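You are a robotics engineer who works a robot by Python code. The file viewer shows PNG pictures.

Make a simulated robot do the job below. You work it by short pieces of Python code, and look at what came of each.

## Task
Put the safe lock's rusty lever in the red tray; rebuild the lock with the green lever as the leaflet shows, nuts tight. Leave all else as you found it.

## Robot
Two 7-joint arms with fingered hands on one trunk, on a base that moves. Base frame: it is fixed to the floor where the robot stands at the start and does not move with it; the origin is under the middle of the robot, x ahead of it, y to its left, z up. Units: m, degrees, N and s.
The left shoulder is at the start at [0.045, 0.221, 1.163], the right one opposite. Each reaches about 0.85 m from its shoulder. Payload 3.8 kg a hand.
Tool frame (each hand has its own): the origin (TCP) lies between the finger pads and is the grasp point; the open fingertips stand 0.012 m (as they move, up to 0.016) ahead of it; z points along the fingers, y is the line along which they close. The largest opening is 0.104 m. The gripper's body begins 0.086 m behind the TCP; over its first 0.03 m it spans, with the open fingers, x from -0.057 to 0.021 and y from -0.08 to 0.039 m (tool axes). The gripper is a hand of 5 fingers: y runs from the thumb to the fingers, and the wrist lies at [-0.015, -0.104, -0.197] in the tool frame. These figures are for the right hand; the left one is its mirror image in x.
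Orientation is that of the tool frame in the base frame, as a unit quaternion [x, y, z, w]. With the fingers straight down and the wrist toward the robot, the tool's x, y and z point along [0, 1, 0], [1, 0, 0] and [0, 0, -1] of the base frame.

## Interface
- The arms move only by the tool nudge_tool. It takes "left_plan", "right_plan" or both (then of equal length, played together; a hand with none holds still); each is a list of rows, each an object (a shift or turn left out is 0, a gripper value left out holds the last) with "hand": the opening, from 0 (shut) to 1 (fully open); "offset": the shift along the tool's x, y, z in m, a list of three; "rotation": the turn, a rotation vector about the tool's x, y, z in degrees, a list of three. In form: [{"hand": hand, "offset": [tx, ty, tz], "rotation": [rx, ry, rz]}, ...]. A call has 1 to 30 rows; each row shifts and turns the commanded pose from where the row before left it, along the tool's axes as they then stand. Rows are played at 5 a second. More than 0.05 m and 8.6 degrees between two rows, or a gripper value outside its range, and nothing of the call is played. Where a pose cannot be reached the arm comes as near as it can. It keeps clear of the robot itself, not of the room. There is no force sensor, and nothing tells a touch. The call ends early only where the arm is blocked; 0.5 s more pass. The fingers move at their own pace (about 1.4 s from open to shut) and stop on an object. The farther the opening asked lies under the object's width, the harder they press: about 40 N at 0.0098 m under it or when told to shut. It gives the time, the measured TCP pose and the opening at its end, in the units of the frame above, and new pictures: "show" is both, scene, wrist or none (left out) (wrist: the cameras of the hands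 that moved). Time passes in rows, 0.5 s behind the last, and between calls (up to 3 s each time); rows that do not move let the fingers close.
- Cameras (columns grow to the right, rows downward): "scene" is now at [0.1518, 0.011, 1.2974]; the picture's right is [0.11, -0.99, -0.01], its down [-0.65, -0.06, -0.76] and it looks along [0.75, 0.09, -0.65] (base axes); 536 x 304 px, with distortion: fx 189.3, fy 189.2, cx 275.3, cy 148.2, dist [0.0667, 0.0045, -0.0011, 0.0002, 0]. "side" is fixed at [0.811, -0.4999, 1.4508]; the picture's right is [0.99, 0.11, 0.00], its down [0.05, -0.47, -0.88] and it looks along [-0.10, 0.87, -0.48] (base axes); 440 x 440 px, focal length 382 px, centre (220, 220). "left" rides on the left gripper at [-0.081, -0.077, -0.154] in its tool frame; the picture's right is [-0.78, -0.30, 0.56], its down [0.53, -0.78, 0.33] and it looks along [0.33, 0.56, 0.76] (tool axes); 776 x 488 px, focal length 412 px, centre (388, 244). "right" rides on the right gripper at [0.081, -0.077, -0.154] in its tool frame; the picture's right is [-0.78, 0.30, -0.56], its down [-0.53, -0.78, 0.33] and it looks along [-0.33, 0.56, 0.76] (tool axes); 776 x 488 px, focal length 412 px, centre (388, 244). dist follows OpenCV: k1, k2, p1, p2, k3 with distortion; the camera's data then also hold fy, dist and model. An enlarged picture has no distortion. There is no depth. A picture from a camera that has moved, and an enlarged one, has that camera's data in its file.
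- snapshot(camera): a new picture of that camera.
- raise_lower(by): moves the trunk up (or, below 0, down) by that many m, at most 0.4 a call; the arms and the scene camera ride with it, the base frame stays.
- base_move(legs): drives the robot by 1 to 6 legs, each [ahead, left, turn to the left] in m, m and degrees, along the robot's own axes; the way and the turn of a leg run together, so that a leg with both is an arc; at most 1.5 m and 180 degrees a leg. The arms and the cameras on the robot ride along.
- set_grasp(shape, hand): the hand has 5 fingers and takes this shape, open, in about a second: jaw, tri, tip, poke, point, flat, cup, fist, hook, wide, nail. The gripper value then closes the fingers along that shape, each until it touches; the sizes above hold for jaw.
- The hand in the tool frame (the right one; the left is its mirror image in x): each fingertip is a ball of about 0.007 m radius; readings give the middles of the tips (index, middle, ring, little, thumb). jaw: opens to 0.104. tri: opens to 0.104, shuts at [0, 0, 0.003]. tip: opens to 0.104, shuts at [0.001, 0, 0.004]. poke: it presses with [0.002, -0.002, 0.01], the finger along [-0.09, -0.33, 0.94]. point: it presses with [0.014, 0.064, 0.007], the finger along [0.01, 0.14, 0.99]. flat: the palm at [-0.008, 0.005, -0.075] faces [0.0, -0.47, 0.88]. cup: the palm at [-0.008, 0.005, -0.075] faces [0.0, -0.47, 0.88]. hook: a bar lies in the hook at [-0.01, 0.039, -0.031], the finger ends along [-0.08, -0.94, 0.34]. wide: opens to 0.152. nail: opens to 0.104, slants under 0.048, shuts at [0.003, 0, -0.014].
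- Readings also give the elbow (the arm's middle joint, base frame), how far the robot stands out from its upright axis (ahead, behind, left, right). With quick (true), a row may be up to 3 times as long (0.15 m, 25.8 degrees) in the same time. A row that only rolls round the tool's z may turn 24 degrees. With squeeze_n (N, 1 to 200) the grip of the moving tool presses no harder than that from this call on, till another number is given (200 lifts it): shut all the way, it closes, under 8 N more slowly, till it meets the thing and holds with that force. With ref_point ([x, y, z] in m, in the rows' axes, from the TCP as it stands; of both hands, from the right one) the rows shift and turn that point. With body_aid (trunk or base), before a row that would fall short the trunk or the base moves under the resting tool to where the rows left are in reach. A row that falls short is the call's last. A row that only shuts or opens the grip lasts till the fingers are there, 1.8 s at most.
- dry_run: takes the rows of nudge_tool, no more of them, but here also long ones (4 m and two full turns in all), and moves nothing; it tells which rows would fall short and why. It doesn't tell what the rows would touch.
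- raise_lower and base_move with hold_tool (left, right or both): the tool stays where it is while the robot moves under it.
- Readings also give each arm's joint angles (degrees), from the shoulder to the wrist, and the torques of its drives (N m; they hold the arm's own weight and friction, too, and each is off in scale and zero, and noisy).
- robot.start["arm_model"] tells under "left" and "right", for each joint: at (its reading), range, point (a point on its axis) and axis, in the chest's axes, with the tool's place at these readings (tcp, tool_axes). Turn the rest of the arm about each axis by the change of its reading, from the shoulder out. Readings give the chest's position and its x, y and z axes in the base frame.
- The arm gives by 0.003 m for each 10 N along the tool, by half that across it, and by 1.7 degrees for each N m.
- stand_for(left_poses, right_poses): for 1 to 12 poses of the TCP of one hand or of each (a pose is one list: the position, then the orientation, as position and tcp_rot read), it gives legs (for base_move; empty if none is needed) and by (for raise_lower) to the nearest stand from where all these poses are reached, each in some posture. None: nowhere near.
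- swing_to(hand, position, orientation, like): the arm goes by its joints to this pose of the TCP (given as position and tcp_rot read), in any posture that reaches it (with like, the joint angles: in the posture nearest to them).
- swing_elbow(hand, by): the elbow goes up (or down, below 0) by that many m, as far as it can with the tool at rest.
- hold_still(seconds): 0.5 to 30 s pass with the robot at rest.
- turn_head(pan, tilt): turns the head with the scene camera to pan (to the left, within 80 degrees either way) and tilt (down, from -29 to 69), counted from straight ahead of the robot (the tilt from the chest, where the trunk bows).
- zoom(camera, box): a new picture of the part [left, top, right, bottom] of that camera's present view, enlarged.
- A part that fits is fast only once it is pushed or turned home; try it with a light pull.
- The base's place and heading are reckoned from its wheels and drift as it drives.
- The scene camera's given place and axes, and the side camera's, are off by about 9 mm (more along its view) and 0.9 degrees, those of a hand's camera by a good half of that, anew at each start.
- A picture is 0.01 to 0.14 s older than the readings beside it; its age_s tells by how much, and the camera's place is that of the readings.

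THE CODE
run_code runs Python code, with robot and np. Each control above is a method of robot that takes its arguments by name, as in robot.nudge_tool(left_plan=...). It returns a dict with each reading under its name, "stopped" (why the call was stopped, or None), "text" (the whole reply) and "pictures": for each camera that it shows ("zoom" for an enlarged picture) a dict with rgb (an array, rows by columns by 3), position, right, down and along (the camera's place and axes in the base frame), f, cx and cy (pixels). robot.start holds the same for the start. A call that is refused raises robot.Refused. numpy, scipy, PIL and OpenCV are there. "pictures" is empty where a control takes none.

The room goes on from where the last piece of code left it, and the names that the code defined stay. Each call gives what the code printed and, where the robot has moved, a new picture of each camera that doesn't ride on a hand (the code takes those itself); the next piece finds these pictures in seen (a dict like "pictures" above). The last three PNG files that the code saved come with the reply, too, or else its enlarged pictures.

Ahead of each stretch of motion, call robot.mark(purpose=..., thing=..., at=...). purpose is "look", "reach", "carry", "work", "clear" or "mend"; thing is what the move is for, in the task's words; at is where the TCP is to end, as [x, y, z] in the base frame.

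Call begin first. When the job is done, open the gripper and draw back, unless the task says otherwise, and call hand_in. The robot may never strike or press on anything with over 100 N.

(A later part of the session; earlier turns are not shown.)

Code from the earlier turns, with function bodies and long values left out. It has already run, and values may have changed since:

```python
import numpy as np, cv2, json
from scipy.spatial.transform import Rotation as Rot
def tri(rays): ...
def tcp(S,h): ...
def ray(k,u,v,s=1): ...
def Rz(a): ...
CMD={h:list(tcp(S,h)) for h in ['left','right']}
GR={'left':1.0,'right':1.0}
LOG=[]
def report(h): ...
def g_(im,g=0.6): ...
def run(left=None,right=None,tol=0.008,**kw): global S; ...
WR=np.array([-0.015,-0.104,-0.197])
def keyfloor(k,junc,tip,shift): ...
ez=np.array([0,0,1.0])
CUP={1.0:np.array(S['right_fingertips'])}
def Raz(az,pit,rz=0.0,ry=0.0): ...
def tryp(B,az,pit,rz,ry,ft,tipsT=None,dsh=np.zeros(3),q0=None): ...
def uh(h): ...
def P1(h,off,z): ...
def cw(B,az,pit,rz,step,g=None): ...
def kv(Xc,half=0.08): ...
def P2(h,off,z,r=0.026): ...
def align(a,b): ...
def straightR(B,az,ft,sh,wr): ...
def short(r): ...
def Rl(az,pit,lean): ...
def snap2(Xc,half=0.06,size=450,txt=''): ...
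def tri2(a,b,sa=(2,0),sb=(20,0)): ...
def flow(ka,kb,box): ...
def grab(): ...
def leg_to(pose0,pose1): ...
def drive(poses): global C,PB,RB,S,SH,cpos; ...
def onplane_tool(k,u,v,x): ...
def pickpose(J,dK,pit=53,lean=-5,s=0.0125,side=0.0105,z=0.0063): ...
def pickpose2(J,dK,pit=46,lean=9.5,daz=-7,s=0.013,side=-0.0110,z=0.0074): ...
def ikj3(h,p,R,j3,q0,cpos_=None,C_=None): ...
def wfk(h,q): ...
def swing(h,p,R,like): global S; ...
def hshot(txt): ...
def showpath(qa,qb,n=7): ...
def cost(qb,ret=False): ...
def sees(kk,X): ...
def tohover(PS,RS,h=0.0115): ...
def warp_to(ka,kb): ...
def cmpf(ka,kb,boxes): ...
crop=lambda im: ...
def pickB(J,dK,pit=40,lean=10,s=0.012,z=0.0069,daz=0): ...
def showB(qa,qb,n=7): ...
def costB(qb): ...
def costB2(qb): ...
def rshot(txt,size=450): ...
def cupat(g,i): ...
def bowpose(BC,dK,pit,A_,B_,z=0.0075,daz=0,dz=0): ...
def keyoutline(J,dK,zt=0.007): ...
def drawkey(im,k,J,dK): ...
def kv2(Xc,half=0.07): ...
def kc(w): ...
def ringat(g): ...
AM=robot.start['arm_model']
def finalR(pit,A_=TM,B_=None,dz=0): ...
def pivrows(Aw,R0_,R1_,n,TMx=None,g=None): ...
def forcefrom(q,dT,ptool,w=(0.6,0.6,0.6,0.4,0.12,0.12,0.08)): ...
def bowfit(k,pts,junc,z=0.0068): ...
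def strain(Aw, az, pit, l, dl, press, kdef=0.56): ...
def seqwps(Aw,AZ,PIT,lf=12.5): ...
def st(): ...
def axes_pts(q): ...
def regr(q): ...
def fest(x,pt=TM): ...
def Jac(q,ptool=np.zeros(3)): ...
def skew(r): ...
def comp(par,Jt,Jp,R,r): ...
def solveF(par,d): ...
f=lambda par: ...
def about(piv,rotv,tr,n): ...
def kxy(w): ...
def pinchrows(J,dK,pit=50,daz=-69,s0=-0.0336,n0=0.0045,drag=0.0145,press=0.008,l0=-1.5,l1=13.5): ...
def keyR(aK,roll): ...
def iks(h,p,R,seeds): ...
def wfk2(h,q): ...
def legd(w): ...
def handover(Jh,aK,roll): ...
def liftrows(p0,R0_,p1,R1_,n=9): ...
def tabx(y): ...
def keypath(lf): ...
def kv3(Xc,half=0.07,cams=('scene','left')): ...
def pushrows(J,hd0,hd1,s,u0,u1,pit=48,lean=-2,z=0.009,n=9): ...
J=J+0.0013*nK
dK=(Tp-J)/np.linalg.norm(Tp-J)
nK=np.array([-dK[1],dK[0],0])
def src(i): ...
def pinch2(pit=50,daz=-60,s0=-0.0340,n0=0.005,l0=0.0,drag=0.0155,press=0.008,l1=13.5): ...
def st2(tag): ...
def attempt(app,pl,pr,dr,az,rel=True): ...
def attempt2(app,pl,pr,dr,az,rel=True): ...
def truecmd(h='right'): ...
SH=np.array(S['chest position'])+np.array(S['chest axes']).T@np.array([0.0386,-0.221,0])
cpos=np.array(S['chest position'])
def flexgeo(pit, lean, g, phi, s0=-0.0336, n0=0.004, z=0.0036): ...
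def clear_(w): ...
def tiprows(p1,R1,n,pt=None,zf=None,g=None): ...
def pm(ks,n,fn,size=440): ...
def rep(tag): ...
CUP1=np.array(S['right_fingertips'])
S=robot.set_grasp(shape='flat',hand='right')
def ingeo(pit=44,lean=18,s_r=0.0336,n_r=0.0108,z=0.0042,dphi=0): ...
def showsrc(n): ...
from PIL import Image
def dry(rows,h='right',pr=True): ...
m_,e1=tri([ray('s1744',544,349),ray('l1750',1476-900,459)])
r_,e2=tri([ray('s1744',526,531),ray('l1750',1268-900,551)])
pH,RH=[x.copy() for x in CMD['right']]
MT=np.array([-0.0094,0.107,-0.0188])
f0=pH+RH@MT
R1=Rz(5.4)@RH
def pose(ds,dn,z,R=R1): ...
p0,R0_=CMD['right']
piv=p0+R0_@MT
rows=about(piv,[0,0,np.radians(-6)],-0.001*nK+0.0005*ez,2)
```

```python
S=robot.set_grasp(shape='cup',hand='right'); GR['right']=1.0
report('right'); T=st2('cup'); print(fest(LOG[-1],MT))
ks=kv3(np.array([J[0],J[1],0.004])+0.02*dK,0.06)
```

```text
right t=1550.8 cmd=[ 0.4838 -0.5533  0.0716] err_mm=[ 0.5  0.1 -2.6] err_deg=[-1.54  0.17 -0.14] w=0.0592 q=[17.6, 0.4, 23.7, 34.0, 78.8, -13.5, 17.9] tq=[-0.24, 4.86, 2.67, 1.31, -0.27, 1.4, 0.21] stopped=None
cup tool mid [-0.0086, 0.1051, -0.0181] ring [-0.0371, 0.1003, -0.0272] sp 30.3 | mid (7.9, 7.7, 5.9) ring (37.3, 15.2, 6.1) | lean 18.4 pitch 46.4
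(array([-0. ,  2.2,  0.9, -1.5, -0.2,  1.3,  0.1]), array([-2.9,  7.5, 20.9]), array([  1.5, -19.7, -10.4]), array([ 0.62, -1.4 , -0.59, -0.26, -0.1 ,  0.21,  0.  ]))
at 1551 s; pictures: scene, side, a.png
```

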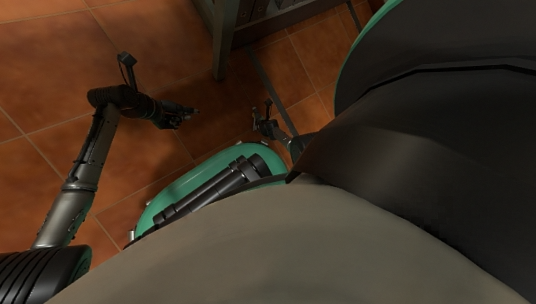

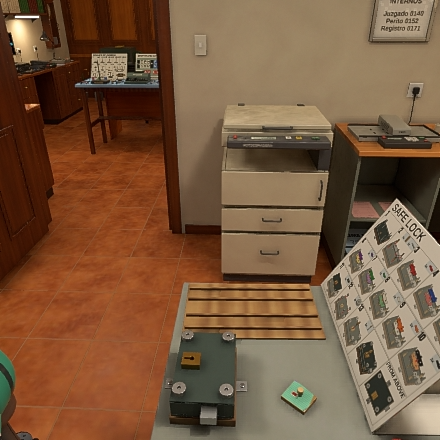

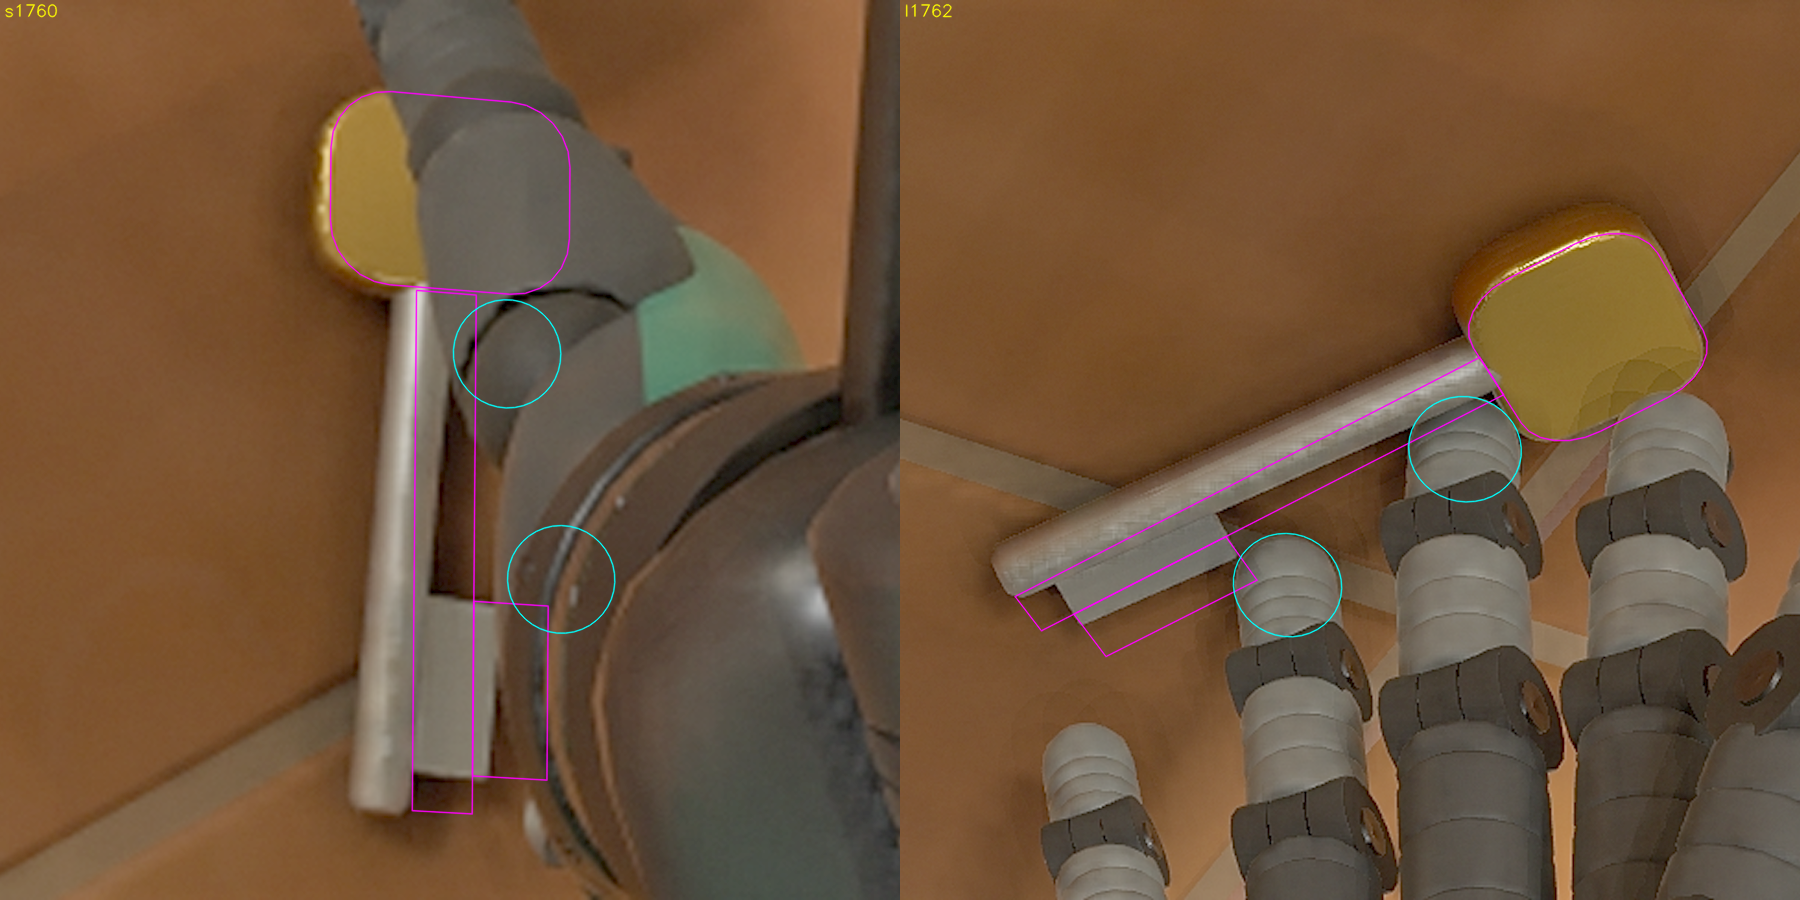

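```python
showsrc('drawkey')
a1,b1,d1=keyfloor('s1760',(421,292),(378,812),(0,0))
a2,b2,d2=keyfloor('l1762',(1484-900,362),(1004-900,573),(0,0))
print(kc(a1),kc(b1),kc(a2),kc(b2))
```

```text
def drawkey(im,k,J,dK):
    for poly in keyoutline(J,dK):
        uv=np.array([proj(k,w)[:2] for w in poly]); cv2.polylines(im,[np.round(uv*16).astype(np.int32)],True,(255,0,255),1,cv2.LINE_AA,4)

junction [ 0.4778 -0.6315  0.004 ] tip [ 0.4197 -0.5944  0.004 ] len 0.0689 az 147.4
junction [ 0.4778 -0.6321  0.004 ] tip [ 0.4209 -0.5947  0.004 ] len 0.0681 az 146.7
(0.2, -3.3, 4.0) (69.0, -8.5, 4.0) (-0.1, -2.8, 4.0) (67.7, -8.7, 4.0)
at 1551 s; pictures: none, as the robot has not moved
```

```python
J=np.array([0.4778,-0.6318,0.004]); HD=147.1; dK=uh(HD) if 'uh' in globals() else None
dK=np.array([np.cos(np.radians(HD)),np.sin(np.radians(HD)),0]); nK=np.array([-dK[1],dK[0],0]); print(dK,nK)
gs=np.array([1.0,1.0,0.8,0.6,0.4,0.2,0.02])
Ms=np.array([CUP[1.0][1],CUP1[1]]+[CUP[g][1] for g in (0.8,0.6,0.4,0.2,0.02)]); Rs_=np.array([CUP[1.0][2],[-0.038,0.1011,-0.0275]]+[CUP[g][2] for g in (0.8,0.6,0.4,0.2,0.02)])
cM=np.polyfit(gs,Ms,2); cD=np.polyfit(gs,Rs_-Ms,1)
def cupM(g): return cM[0]*g*g+cM[1]*g+cM[2]
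def cupR(g): return cupM(g)+cD[0]*g+cD[1]
print(np.round((np.array([cupM(g) for g in gs])-Ms)*1000,1)); print(np.round((np.array([cupR(g) for g in gs])-Rs_)*1000,1))
for g in (0.02,0.1,0.17,0.3,0.4,0.6,0.8,1): print(g,np.round(cupM(g),4),np.round(cupR(g)-cupM(g),4),round(np.linalg.norm(cupR(g)-cupM(g))*1000,1))
from scipy.optimize import brentq
def slotpose(g,pit,s_c=0.0203,n=0.0108,z=0.0072,dz=0.0,dphi=0,M=None,D=None):
    M=cupM(g) if M is None else M; D=cupR(g)-cupM(g) if D is None else D
    lean=brentq(lambda l:(Rl(0,pit,l)@D)[2]-dz,0,40); v=Rl(0,pit,lean)@D
    az=HD+dphi-np.degrees(np.arctan2(v[1],v[0])); R=Rl(az,pit,lean)
    c=J+s_c*dK+n*nK; A=c-R@D/2; A[2]=z
    return A-R@M,R,az,lean
for g in (0.1,0.17,0.22):
  for pit in (34,38,42):
    p_,R_,az_,l_=slotpose(g,pit); w=p_+R_@WR
    p0,R0_=CMD['right']
    rows=[(p0+ez*0.012,R0_,None),(p_+ez*0.01,R_,None),(p_,R_,None)]
    print(g,pit,round(az_,1),round(l_,1),'reach',round(np.linalg.norm(w-SH),4),np.round(w-SH,3),short(dry(rows,pr=False)))
```

```text
[-0.8396  0.5432  0.    ] [-0.5432 -0.8396  0.    ]
[[-0.1 -0.2  0.6]
 [ 0.3 -0.8 -0.4]
 [-0.3  1.8 -0.7]
 [ 0.1 -0.3  0.6]
 [-0.  -0.6  0.2]
 [ 0.3 -0.5 -0.4]
 [-0.2  0.5  0.2]]
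[[-0.4  2.  -3. ]
 [-0.1 -1.9  0.7]
 [ 0.1 -0.1  0.9]
 [-0.1  0.7  2.2]
 [ 1.  -0.6  0.7]
 [ 0.1 -1.1 -0.5]
 [-0.6  1.1 -1.1]]
0.02 [-0.009   0.0635  0.0074] [-0.0242 -0.0064 -0.0072] 26.0
0.1 [-0.0089  0.0694  0.0053] [-0.0246 -0.0067 -0.0068] 26.3
0.17 [-0.0089  0.0743  0.0035] [-0.0249 -0.007  -0.0065] 26.6
0.3 [-0.0089  0.0825 -0.0002] [-0.0255 -0.0075 -0.0059] 27.2
0.4 [-0.0089  0.0882 -0.0031] [-0.026  -0.0079 -0.0054] 27.7
0.6 [-0.0089  0.0977 -0.0095] [-0.027  -0.0088 -0.0045] 28.7
0.8 [-0.009   0.1049 -0.0166] [-0.0279 -0.0096 -0.0035] 29.7
1 [-0.0092  0.1096 -0.0242] [-0.0289 -0.0104 -0.0026] 30.8
0.1 34 60.9 20.9 reach 0.6207 [ 0.057 -0.044 -0.617] OK
0.1 38 59.5 21.1 reach 0.62 [ 0.048 -0.057 -0.616] OK
0.1 42 58.0 21.2 reach 0.6208 [ 0.039 -0.071 -0.616] OK
0.17 34 61.8 20.4 reach 0.6189 [ 0.059 -0.041 -0.615] OK
0.17 38 60.4 20.7 reach 0.6179 [ 0.051 -0.055 -0.613] OK
0.17 42 59.0 20.9 reach 0.6184 [ 0.042 -0.069 -0.613] OK
0.22 34 62.4 20.1 reach 0.6177 [ 0.061 -0.04  -0.613] OK
0.22 38 61.0 20.4 reach 0.6165 [ 0.052 -0.053 -0.612] OK
0.22 42 59.6 20.6 reach 0.6168 [ 0.044 -0.067 -0.612] OK
at 1551 s; pictures: scene, side
```

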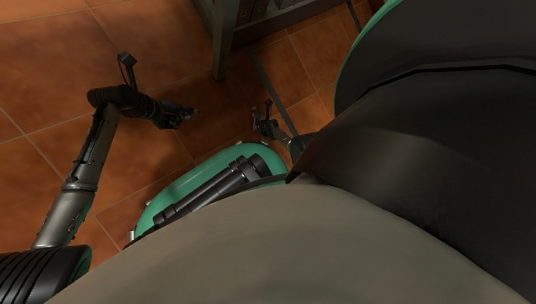

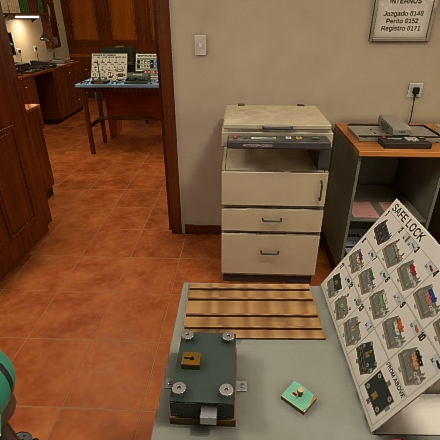

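```python
G0=0.15
p_,R_,az_,l_=slotpose(G0,38,n=0.014,z=0.015)
robot.mark(purpose='mend',thing='key',at=[float(a) for a in p_])
p0,R0_=CMD['right']; fa=p0+R0_@cupM(1)+ez*0.014; fb=p_+R_@cupM(G0); rv_=Rot.from_matrix(R_@R0_.T).as_rotvec()
rows=[(p0+ez*0.005,R0_,1.0),(p0+ez*0.014,R0_,1.0)]
N=8
for i in range(1,N+1):
    t=i/N; g=1+(G0-1)*t; R=Rot.from_rotvec(rv_*t).as_matrix()@R0_; f=fa+(fb-fa)*t+ez*0.004*np.sin(np.pi*t)
    rows.append((f-R@cupM(g),R,g))
print(short(dry(rows,pr=False)))
run(right=rows); T=st2('hov2')
ks=kv3(np.array([J[0],J[1],0.004])+0.02*dK,0.06)
```

```text
OK
right t=1555.4 cmd=[ 0.4841 -0.5877  0.0631] err_mm=[ 0.3 -0.5 -0.2] err_deg=[ 0.16 -0.12  0.12] w=0.0088 q=[18.0, -0.6, 22.5, 33.4, -15.8, -0.9, 121.5] tq=[0.2, 2.53, 1.06, 2.49, -0.1, 0.61, 0.11] stopped=None
hov2 tool mid [-0.0093, 0.0729, 0.0043] ring [-0.0338, 0.0653, -0.0016] sp 26.3 | mid (6.7, 13.9, 14.3) ring (33.0, 13.0, 14.3) | lean 20.8 pitch 38.2
at 1555 s; pictures: scene, side, a.png
```

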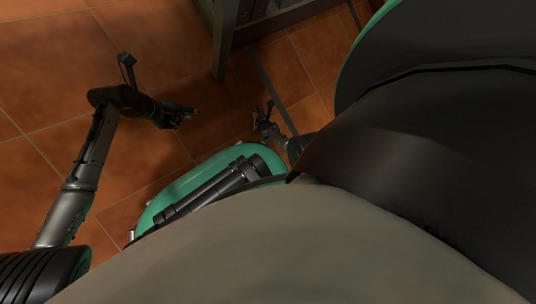

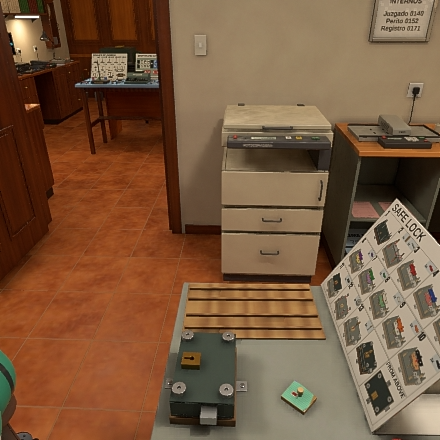

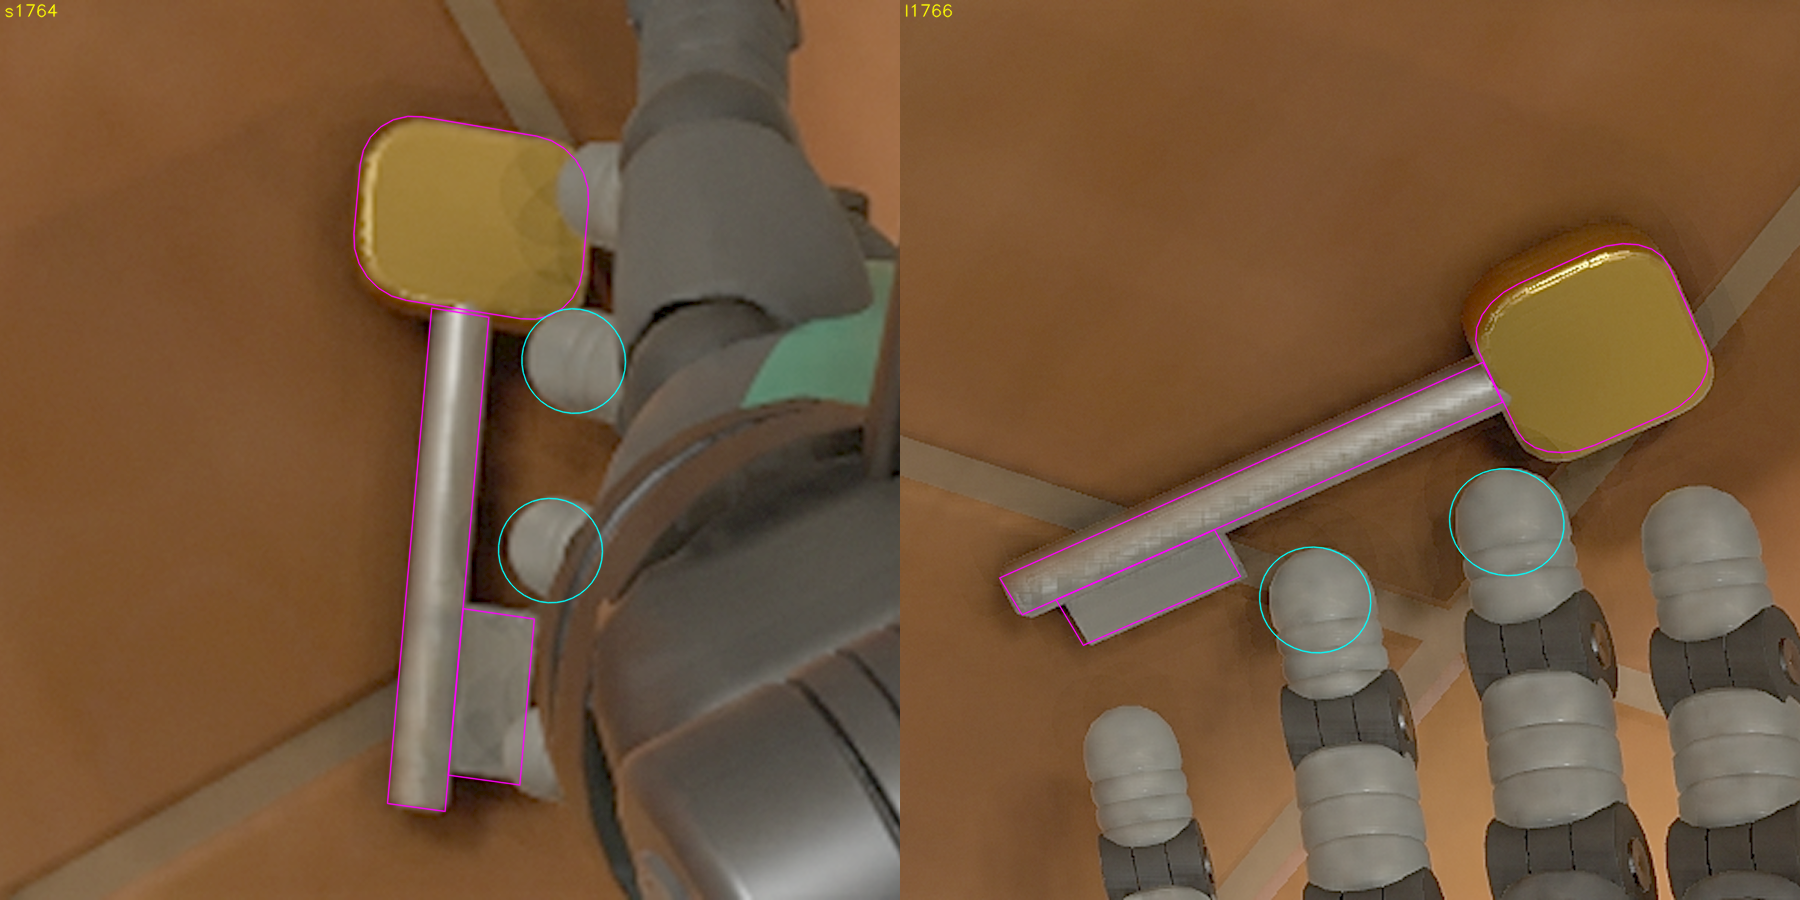

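```python
q0=np.array(S['right_joint angles'])
print([ (j.get('range')) for j in (AM['right']['joints'] if 'joints' in AM['right'] else [])])
for pit in (32,35,38,41,44):
    out=[]
    for g,n in ((0.15,0.0108),(0.15,0.007),(0.37,0.003),(0.6,-0.002)):
        p_,R_,az_,l_=slotpose(g,pit,n=n)
        for qq in (np.array([18,0,22,33,75,-10,25.]),):
            q,e=ikj3('right',p_,R_,22.5,qq); out.append((np.round(q[3:]).tolist(),round(np.linalg.norm(p_+R_@WR-SH),4)))
    print(pit,out)
```

```text
[]
32 [([22.0, 75.0, 8.0, 28.0], np.float64(0.6204)), ([22.0, 76.0, 8.0, 27.0], np.float64(0.6204)), ([27.0, 107.0, 8.0, -7.0], np.float64(0.6168)), ([29.0, 120.0, 10.0, -23.0], np.float64(0.6159))]
35 [([24.0, 65.0, 5.0, 39.0], np.float64(0.619)), ([24.0, 68.0, 5.0, 36.0], np.float64(0.619)), ([30.0, 121.0, 5.0, -20.0], np.float64(0.6145)), ([32.0, 139.0, 7.0, -42.0], np.float64(0.6127))]
38 [([25.0, 16.0, 3.0, 90.0], np.float64(0.6185)), ([25.0, 23.0, 3.0, 82.0], np.float64(0.6183)), ([32.0, -22.0, -2.0, 124.0], np.float64(0.6131)), ([34.0, -10.0, -5.0, 109.0], np.float64(0.6105))]
41 [([25.0, 148.0, -5.0, -41.0], np.float64(0.6187)), ([25.0, 149.0, -5.0, -42.0], np.float64(0.6186)), ([32.0, 65.0, -3.0, 39.0], np.float64(0.6126)), ([35.0, 31.0, -5.0, 69.0], np.float64(0.6092))]
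44 [([23.0, 137.0, -9.0, -28.0], np.float64(0.6199)), ([23.0, 137.0, -8.0, -28.0], np.float64(0.6196)), ([32.0, 93.0, -6.0, 13.0], np.float64(0.6129)), ([36.0, 63.0, -7.0, 40.0], np.float64(0.6088))]
at 1555 s; pictures: none, as the robot has not moved
```

```python
pH,RH=[x.copy() for x in CMD['right']]
def off(ds,dn,dz): return (pH+ds*dK+dn*nK+dz*ez,RH,None)
rows=[off(0.0003,0,-0.003),off(0.0003,-0.0003,-0.0058),off(0.0003,-0.0015,-0.007),off(0.0003,-0.0035,-0.007),off(0.0003,-0.0055,-0.007)]
run(right=rows); T=st2('in2'); print(fest(LOG[-1],cupM(0.15)))
ks=kv3(np.array([J[0],J[1],0.004])+0.02*dK,0.06)
```

```text
right t=1557.1 cmd=[ 0.4869 -0.5829  0.0561] err_mm=[-1.7 -3.3  0.7] err_deg=[-0.38  0.47 -0.23] w=0.0089 q=[21.8, -1.7, 29.6, 28.2, -18.7, 1.1, 117.0] tq=[2.18, -0.75, 1.13, 3.58, -0.3, 0.86, 0.06] stopped=None
in2 tool mid [-0.0098, 0.0733, 0.0042] ring [-0.0338, 0.0653, -0.0016] sp 26.0 | mid (8.0, 12.9, 8.6) ring (33.9, 11.4, 9.0) | lean 20.6 pitch 37.4
(array([ 2.1, -3. , -0.4,  1.2, -0.1,  0.4,  0. ]), array([-2.2, -3.1,  1.1]), array([ 0. ,  2.3, -3.2]), array([-0.01, -0.55,  0.67,  0.83, -0.06, -0.1 ,  0.02]))
at 1557 s; pictures: scene, side, a.png
```

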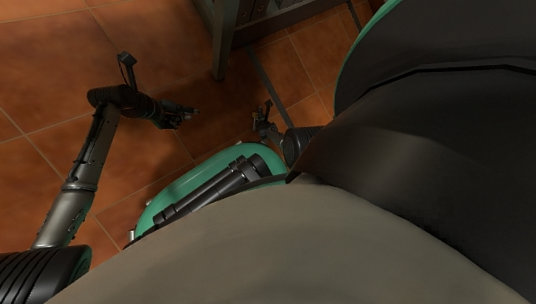

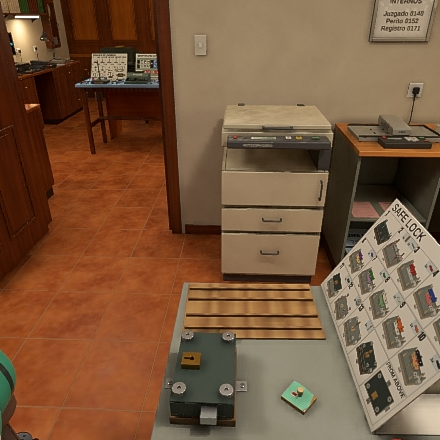

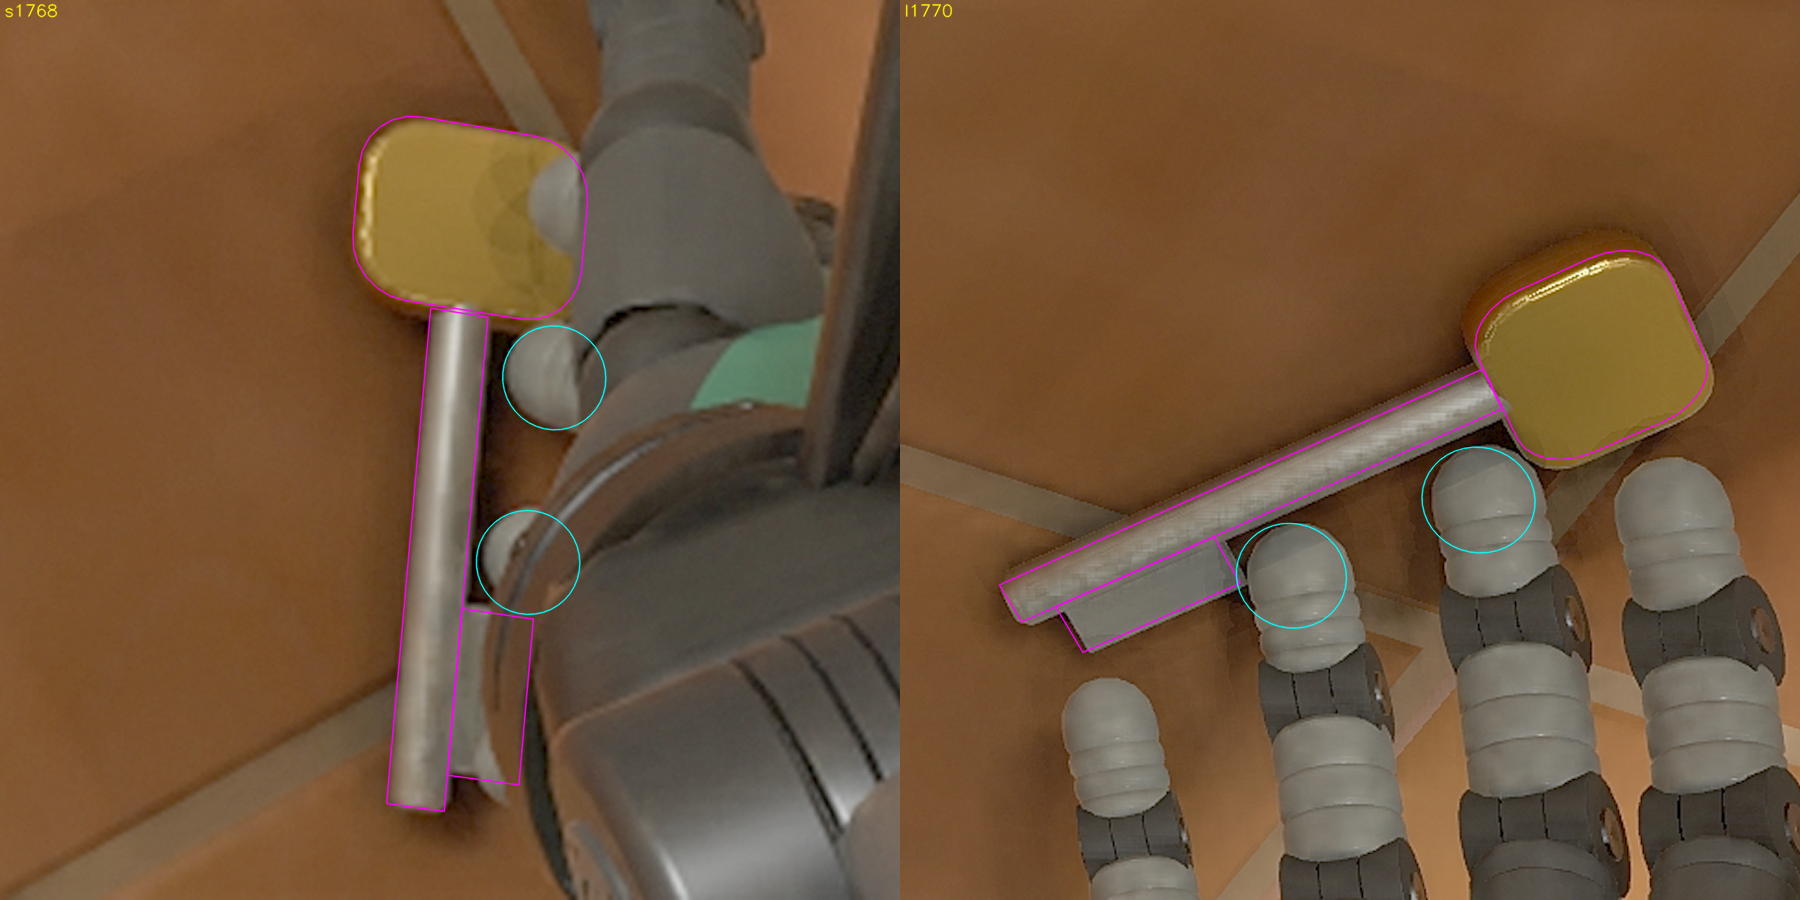

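```python
m_,e1=tri([ray('s1768',555,374),ray('l1770',1486-900,499)]); r_,e2=tri([ray('s1768',526,556),ray('l1770',1301-900,572)])
print(kc(m_),e1,kc(r_),e2)
m2,e1=tri([ray('s1764',574,359),ray('l1766',1511-900,520)]); r2,e2=tri([ray('s1764',555,548),ray('l1766',1321-900,597)])
print(kc(m2),e1,kc(r2),e2)
print(S['text'][:300]); print(S['chest position'],cpos)
print(dry([(CMD['right'][0]+0.0001*ez,CMD['right'][1],None)],pr=False)['text'])
```

```text
(7.3, 13.0, 8.8) [0.00026480379032524164, 0.000264803790325283] (32.8, 11.2, 9.2) [0.0003505293458774925, 0.00035052934587751573]
(6.2, 14.1, 14.1) [0.00019512217217144054, 0.00019512217217152188] (32.3, 13.9, 13.4) [0.00014967109570241592, 0.00014967109570239735]
time: 1557.1
left_position: [0.5512, -0.3607, 0.2568]
left_tcp_rot: [0.183, 0.823, -0.524, -0.119]
left_gripper_width: 0.0469
left_shape: tri
left_fingertips: [[-0.0089, 0.0306, 0.004], [0.0086, 0.0301, 0.0041], [0.0253, -0.007, -0.055], [0.0359, -0.0076, -0.0616], [0.0007, -0.0302, 0.0029]]
left_jo
[0.2759, -0.3021, 0.8889] [ 0.2741 -0.3028  0.8891]
every row is in reach
right fingertips at the last pose, as now bent (base frame): [[0.484, -0.643, 0.026], [0.467, -0.635, 0.008], [0.445, -0.62, 0.008], [0.421, -0.602, 0.021], [0.504, -0.654, 0.078]]
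at 1557 s; pictures: scene, side
```

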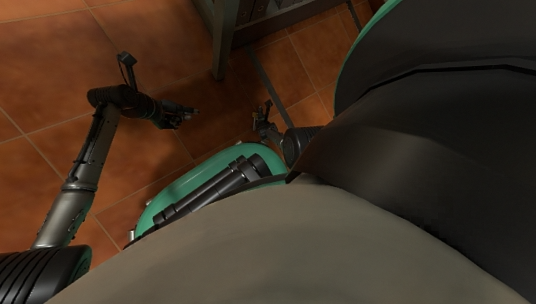

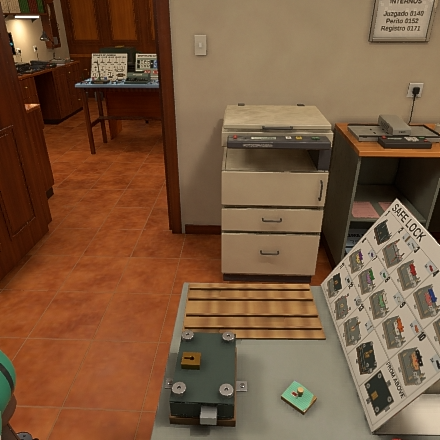

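```python
rows=[off(0.0003,-0.0057,-0.0078),off(0.0003,-0.006,-0.0083)]
run(right=rows); T=st2('in3'); print(fest(LOG[-1],cupM(0.15)))
ks=kv3(np.array([J[0],J[1],0.004])+0.02*dK,0.06)
```

```text
right t=1557.7 cmd=[ 0.4871 -0.5825  0.0548] err_mm=[-3.3 -4.   1. ] err_deg=[-0.86  0.55 -0.22] w=0.0087 q=[22.3, -1.7, 30.8, 27.3, -19.1, 1.7, 116.1] tq=[3.19, -2.69, 0.87, 2.28, -0.27, 0.61, 0.03] stopped=None
in3 tool mid [-0.0089, 0.0726, 0.0043] ring [-0.0338, 0.0653, -0.0016] sp 26.6 | mid (8.1, 13.6, 8.7) ring (34.7, 12.8, 8.3) | lean 20.8 pitch 36.9
(array([ 3.1, -4.9, -0.7, -0.1, -0.1,  0.1, -0. ]), array([-4.3, -4.2, 10.8]), array([  2.3,  -1.9, -12. ]), array([ 0.14, -0.54,  1.13,  0.47, -0.03, -0.06, -0.04]))
at 1558 s; pictures: scene, side, a.png
```

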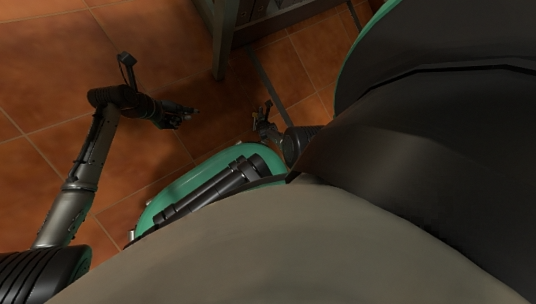

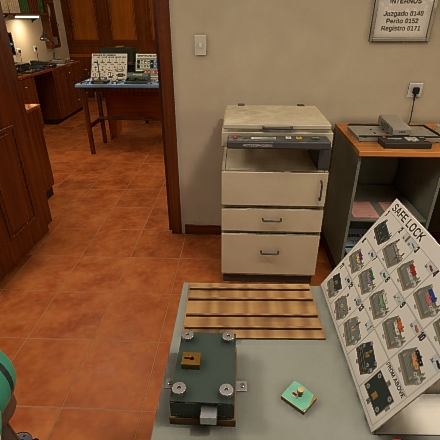

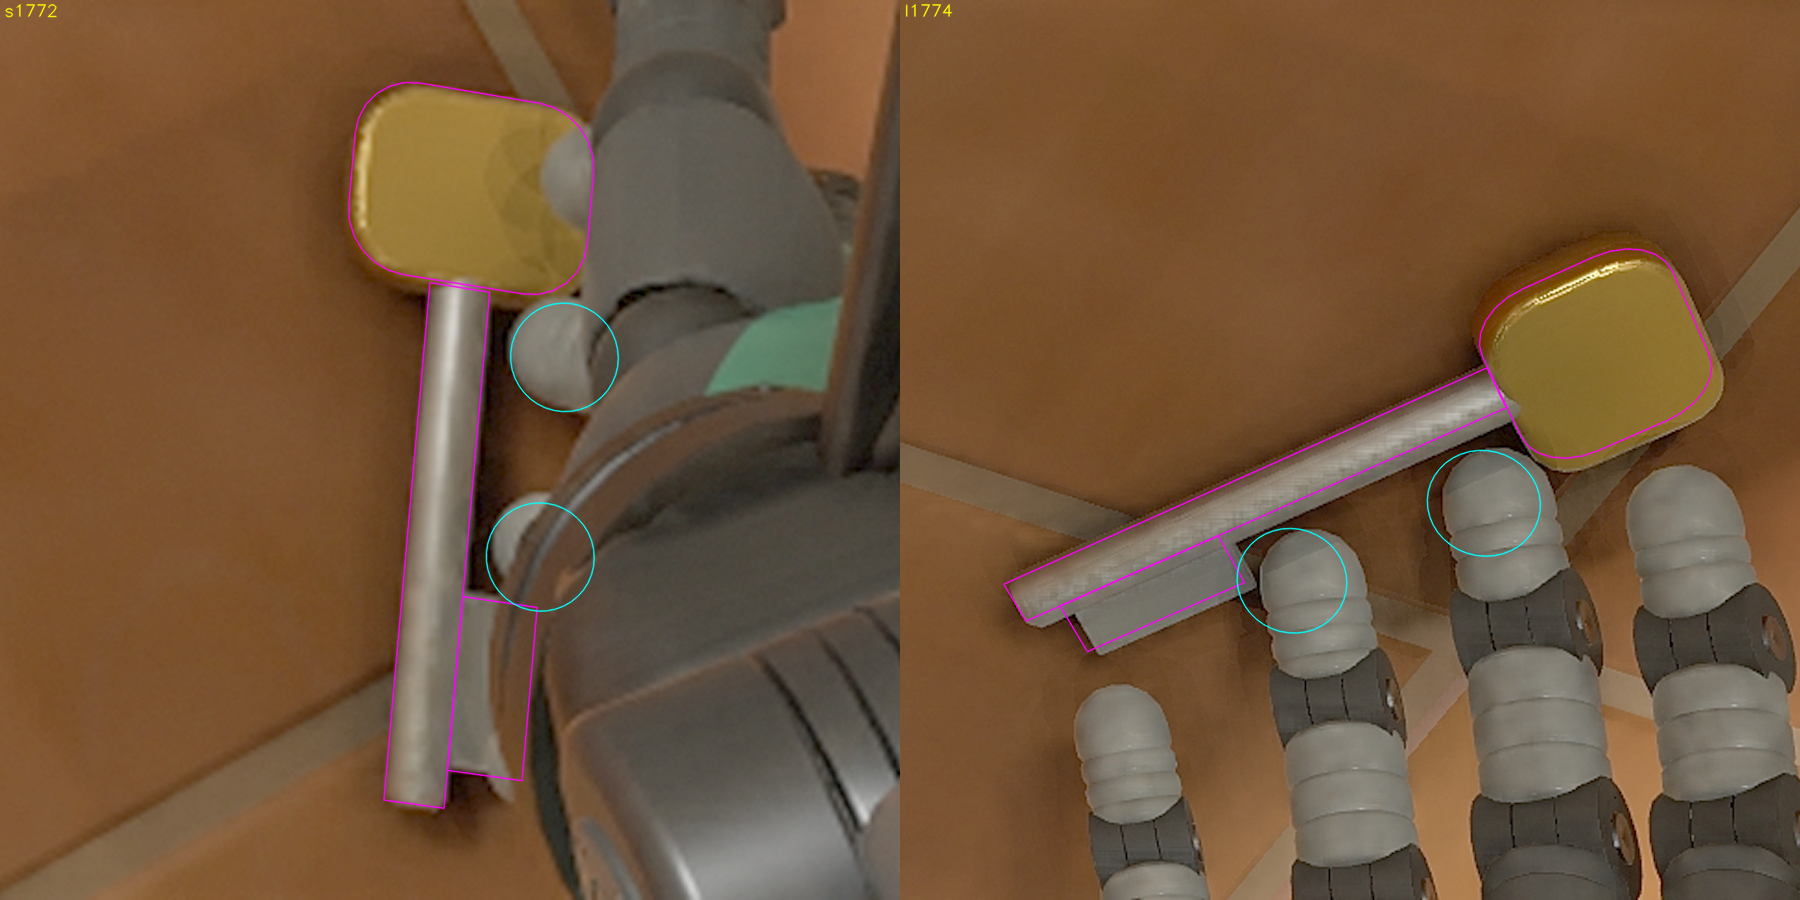

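```python
am=robot.start['arm_model']['right']
print(type(am)); 
try:
    for k,v in am.items(): print(k,v)
except Exception as e: print(am)
print(S['right_elbow'],SH)
print([ (np.round(x[6][:4],1).tolist(),np.round(x[7][:4],1).tolist()) for x in LOG if x[0]=='right' and x[6][1]<0.5][-20:])
```

```text
<class 'dict'>
at [28.23, 8.17, -16.95, 132.18, 3.21, -114.6, 19.89]
range [[-66.0, 170.0], [-23.0, 147.0], [-147.0, 147.0], [2.0, 144.0], [-164.0, 164.0], [-115.0, 115.0], [-172.0, 172.0]]
point [[0.0397, -0.1521, 0.0002], [0.0397, -0.2212, 0.0002], [0.0808, -0.2336, -0.0762], [0.202, -0.2541, -0.2421], [0.2634, -0.219, -0.1592], [0.3358, -0.1501, 0.0402], [0.3741, -0.1501, 0.0007]]
axis [[0.0, -1.0, -0.0001], [-0.881, 0.0, -0.4732], [0.4684, -0.142, -0.8721], [0.1926, -0.9469, 0.2576], [0.3245, 0.3092, 0.8939], [0.2442, -0.9404, 0.2366], [0.6958, 0.0, -0.7182]]
slides [False, False, False, False, False, False, False]
tcp [0.4638, -0.1351, -0.1426]
tool_axes [[0.0001, 1.0, 0.0], [0.9923, -0.0001, 0.1235], [0.1235, 0.0, -0.9923]]
[0.3185, -0.5271, 0.5732] [ 0.3367 -0.5177  0.8688]
[([2.2, -0.8, 17.8, 58.8], [3.6, 3.6, 2.4, 8.3]), ([4.3, 0.3, 16.6, 56.7], [-0.5, 2.4, 2.8, 4.0]), ([18.3, -0.5, 13.7, 44.1], [1.5, 1.4, 0.9, 3.2]), ([5.7, -1.1, 25.6, 50.8], [-1.5, 3.1, 2.4, 3.8]), ([12.8, -0.3, 12.8, 55.7], [0.3, 2.2, 2.2, 4.4]), ([13.0, -0.5, 18.7, 54.1], [0.6, 1.8, 2.3, 4.0]), ([18.8, -0.2, 21.2, 39.4], [0.5, 1.8, 1.9, 3.4]), ([16.3, 0.2, 19.3, 42.7], [0.6, 2.7, 1.3, 2.9]), ([10.7, -0.3, 16.9, 56.8], [0.7, 1.8, 2.0, 4.0]), ([10.7, -0.3, 16.9, 56.7], [-0.3, 2.1, 1.9, 4.4]), ([10.7, -0.4, 16.9, 56.7], [0.0, 2.2, 1.9, 4.1]), ([17.8, 0.4, 18.9, 40.4], [0.3, 2.4, 1.5, 3.1]), ([14.9, -1.0, 20.3, 45.8], [0.7, 2.4, 1.4, 3.4]), ([21.7, 0.1, 39.4, 43.4], [0.5, 3.7, 1.7, 4.6]), ([15.7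, -0.8, 27.1, 48.6], [0.6, 3.5, 1.8, 3.4]), ([17.2, 0.2, 23.1, 34.7], [-1.2, 5.7, 3.9, 0.0]), ([17.6, 0.4, 23.7, 34.0], [-0.2, 4.9, 2.7, 1.3]), ([18.0, -0.6, 22.5, 33.4], [0.2, 2.5, 1.1, 2.5]), ([21.8, -1.7, 29.6, 28.2], [2.2, -0.8, 1.1, 3.6]), ([22.3, -1.7, 30.8, 27.3], [3.2, -2.7, 0.9, 2.3])]
at 1558 s; pictures: none, as the robot has not moved
```

```python
k=robot.zoom(camera='scene',box=[200,60,400,200])['pictures']['zoom']
Image.fromarray(g_(k['rgb'],0.5).astype(np.uint8)).resize((1400,980),Image.BICUBIC).save('a.png')
k=robot.snapshot(camera='left')['pictures']['left']
Image.fromarray(g_(k['rgb'],0.55).astype(np.uint8)).resize((1552,976),Image.BICUBIC).save('b.png')
k=robot.snapshot(camera='right')['pictures']['right']
Image.fromarray(g_(k['rgb'],0.55).astype(np.uint8)).resize((1164,732),Image.BICUBIC).save('c.png')
```

```text
at 1558 s; pictures: a.png, b.png, c.png
```

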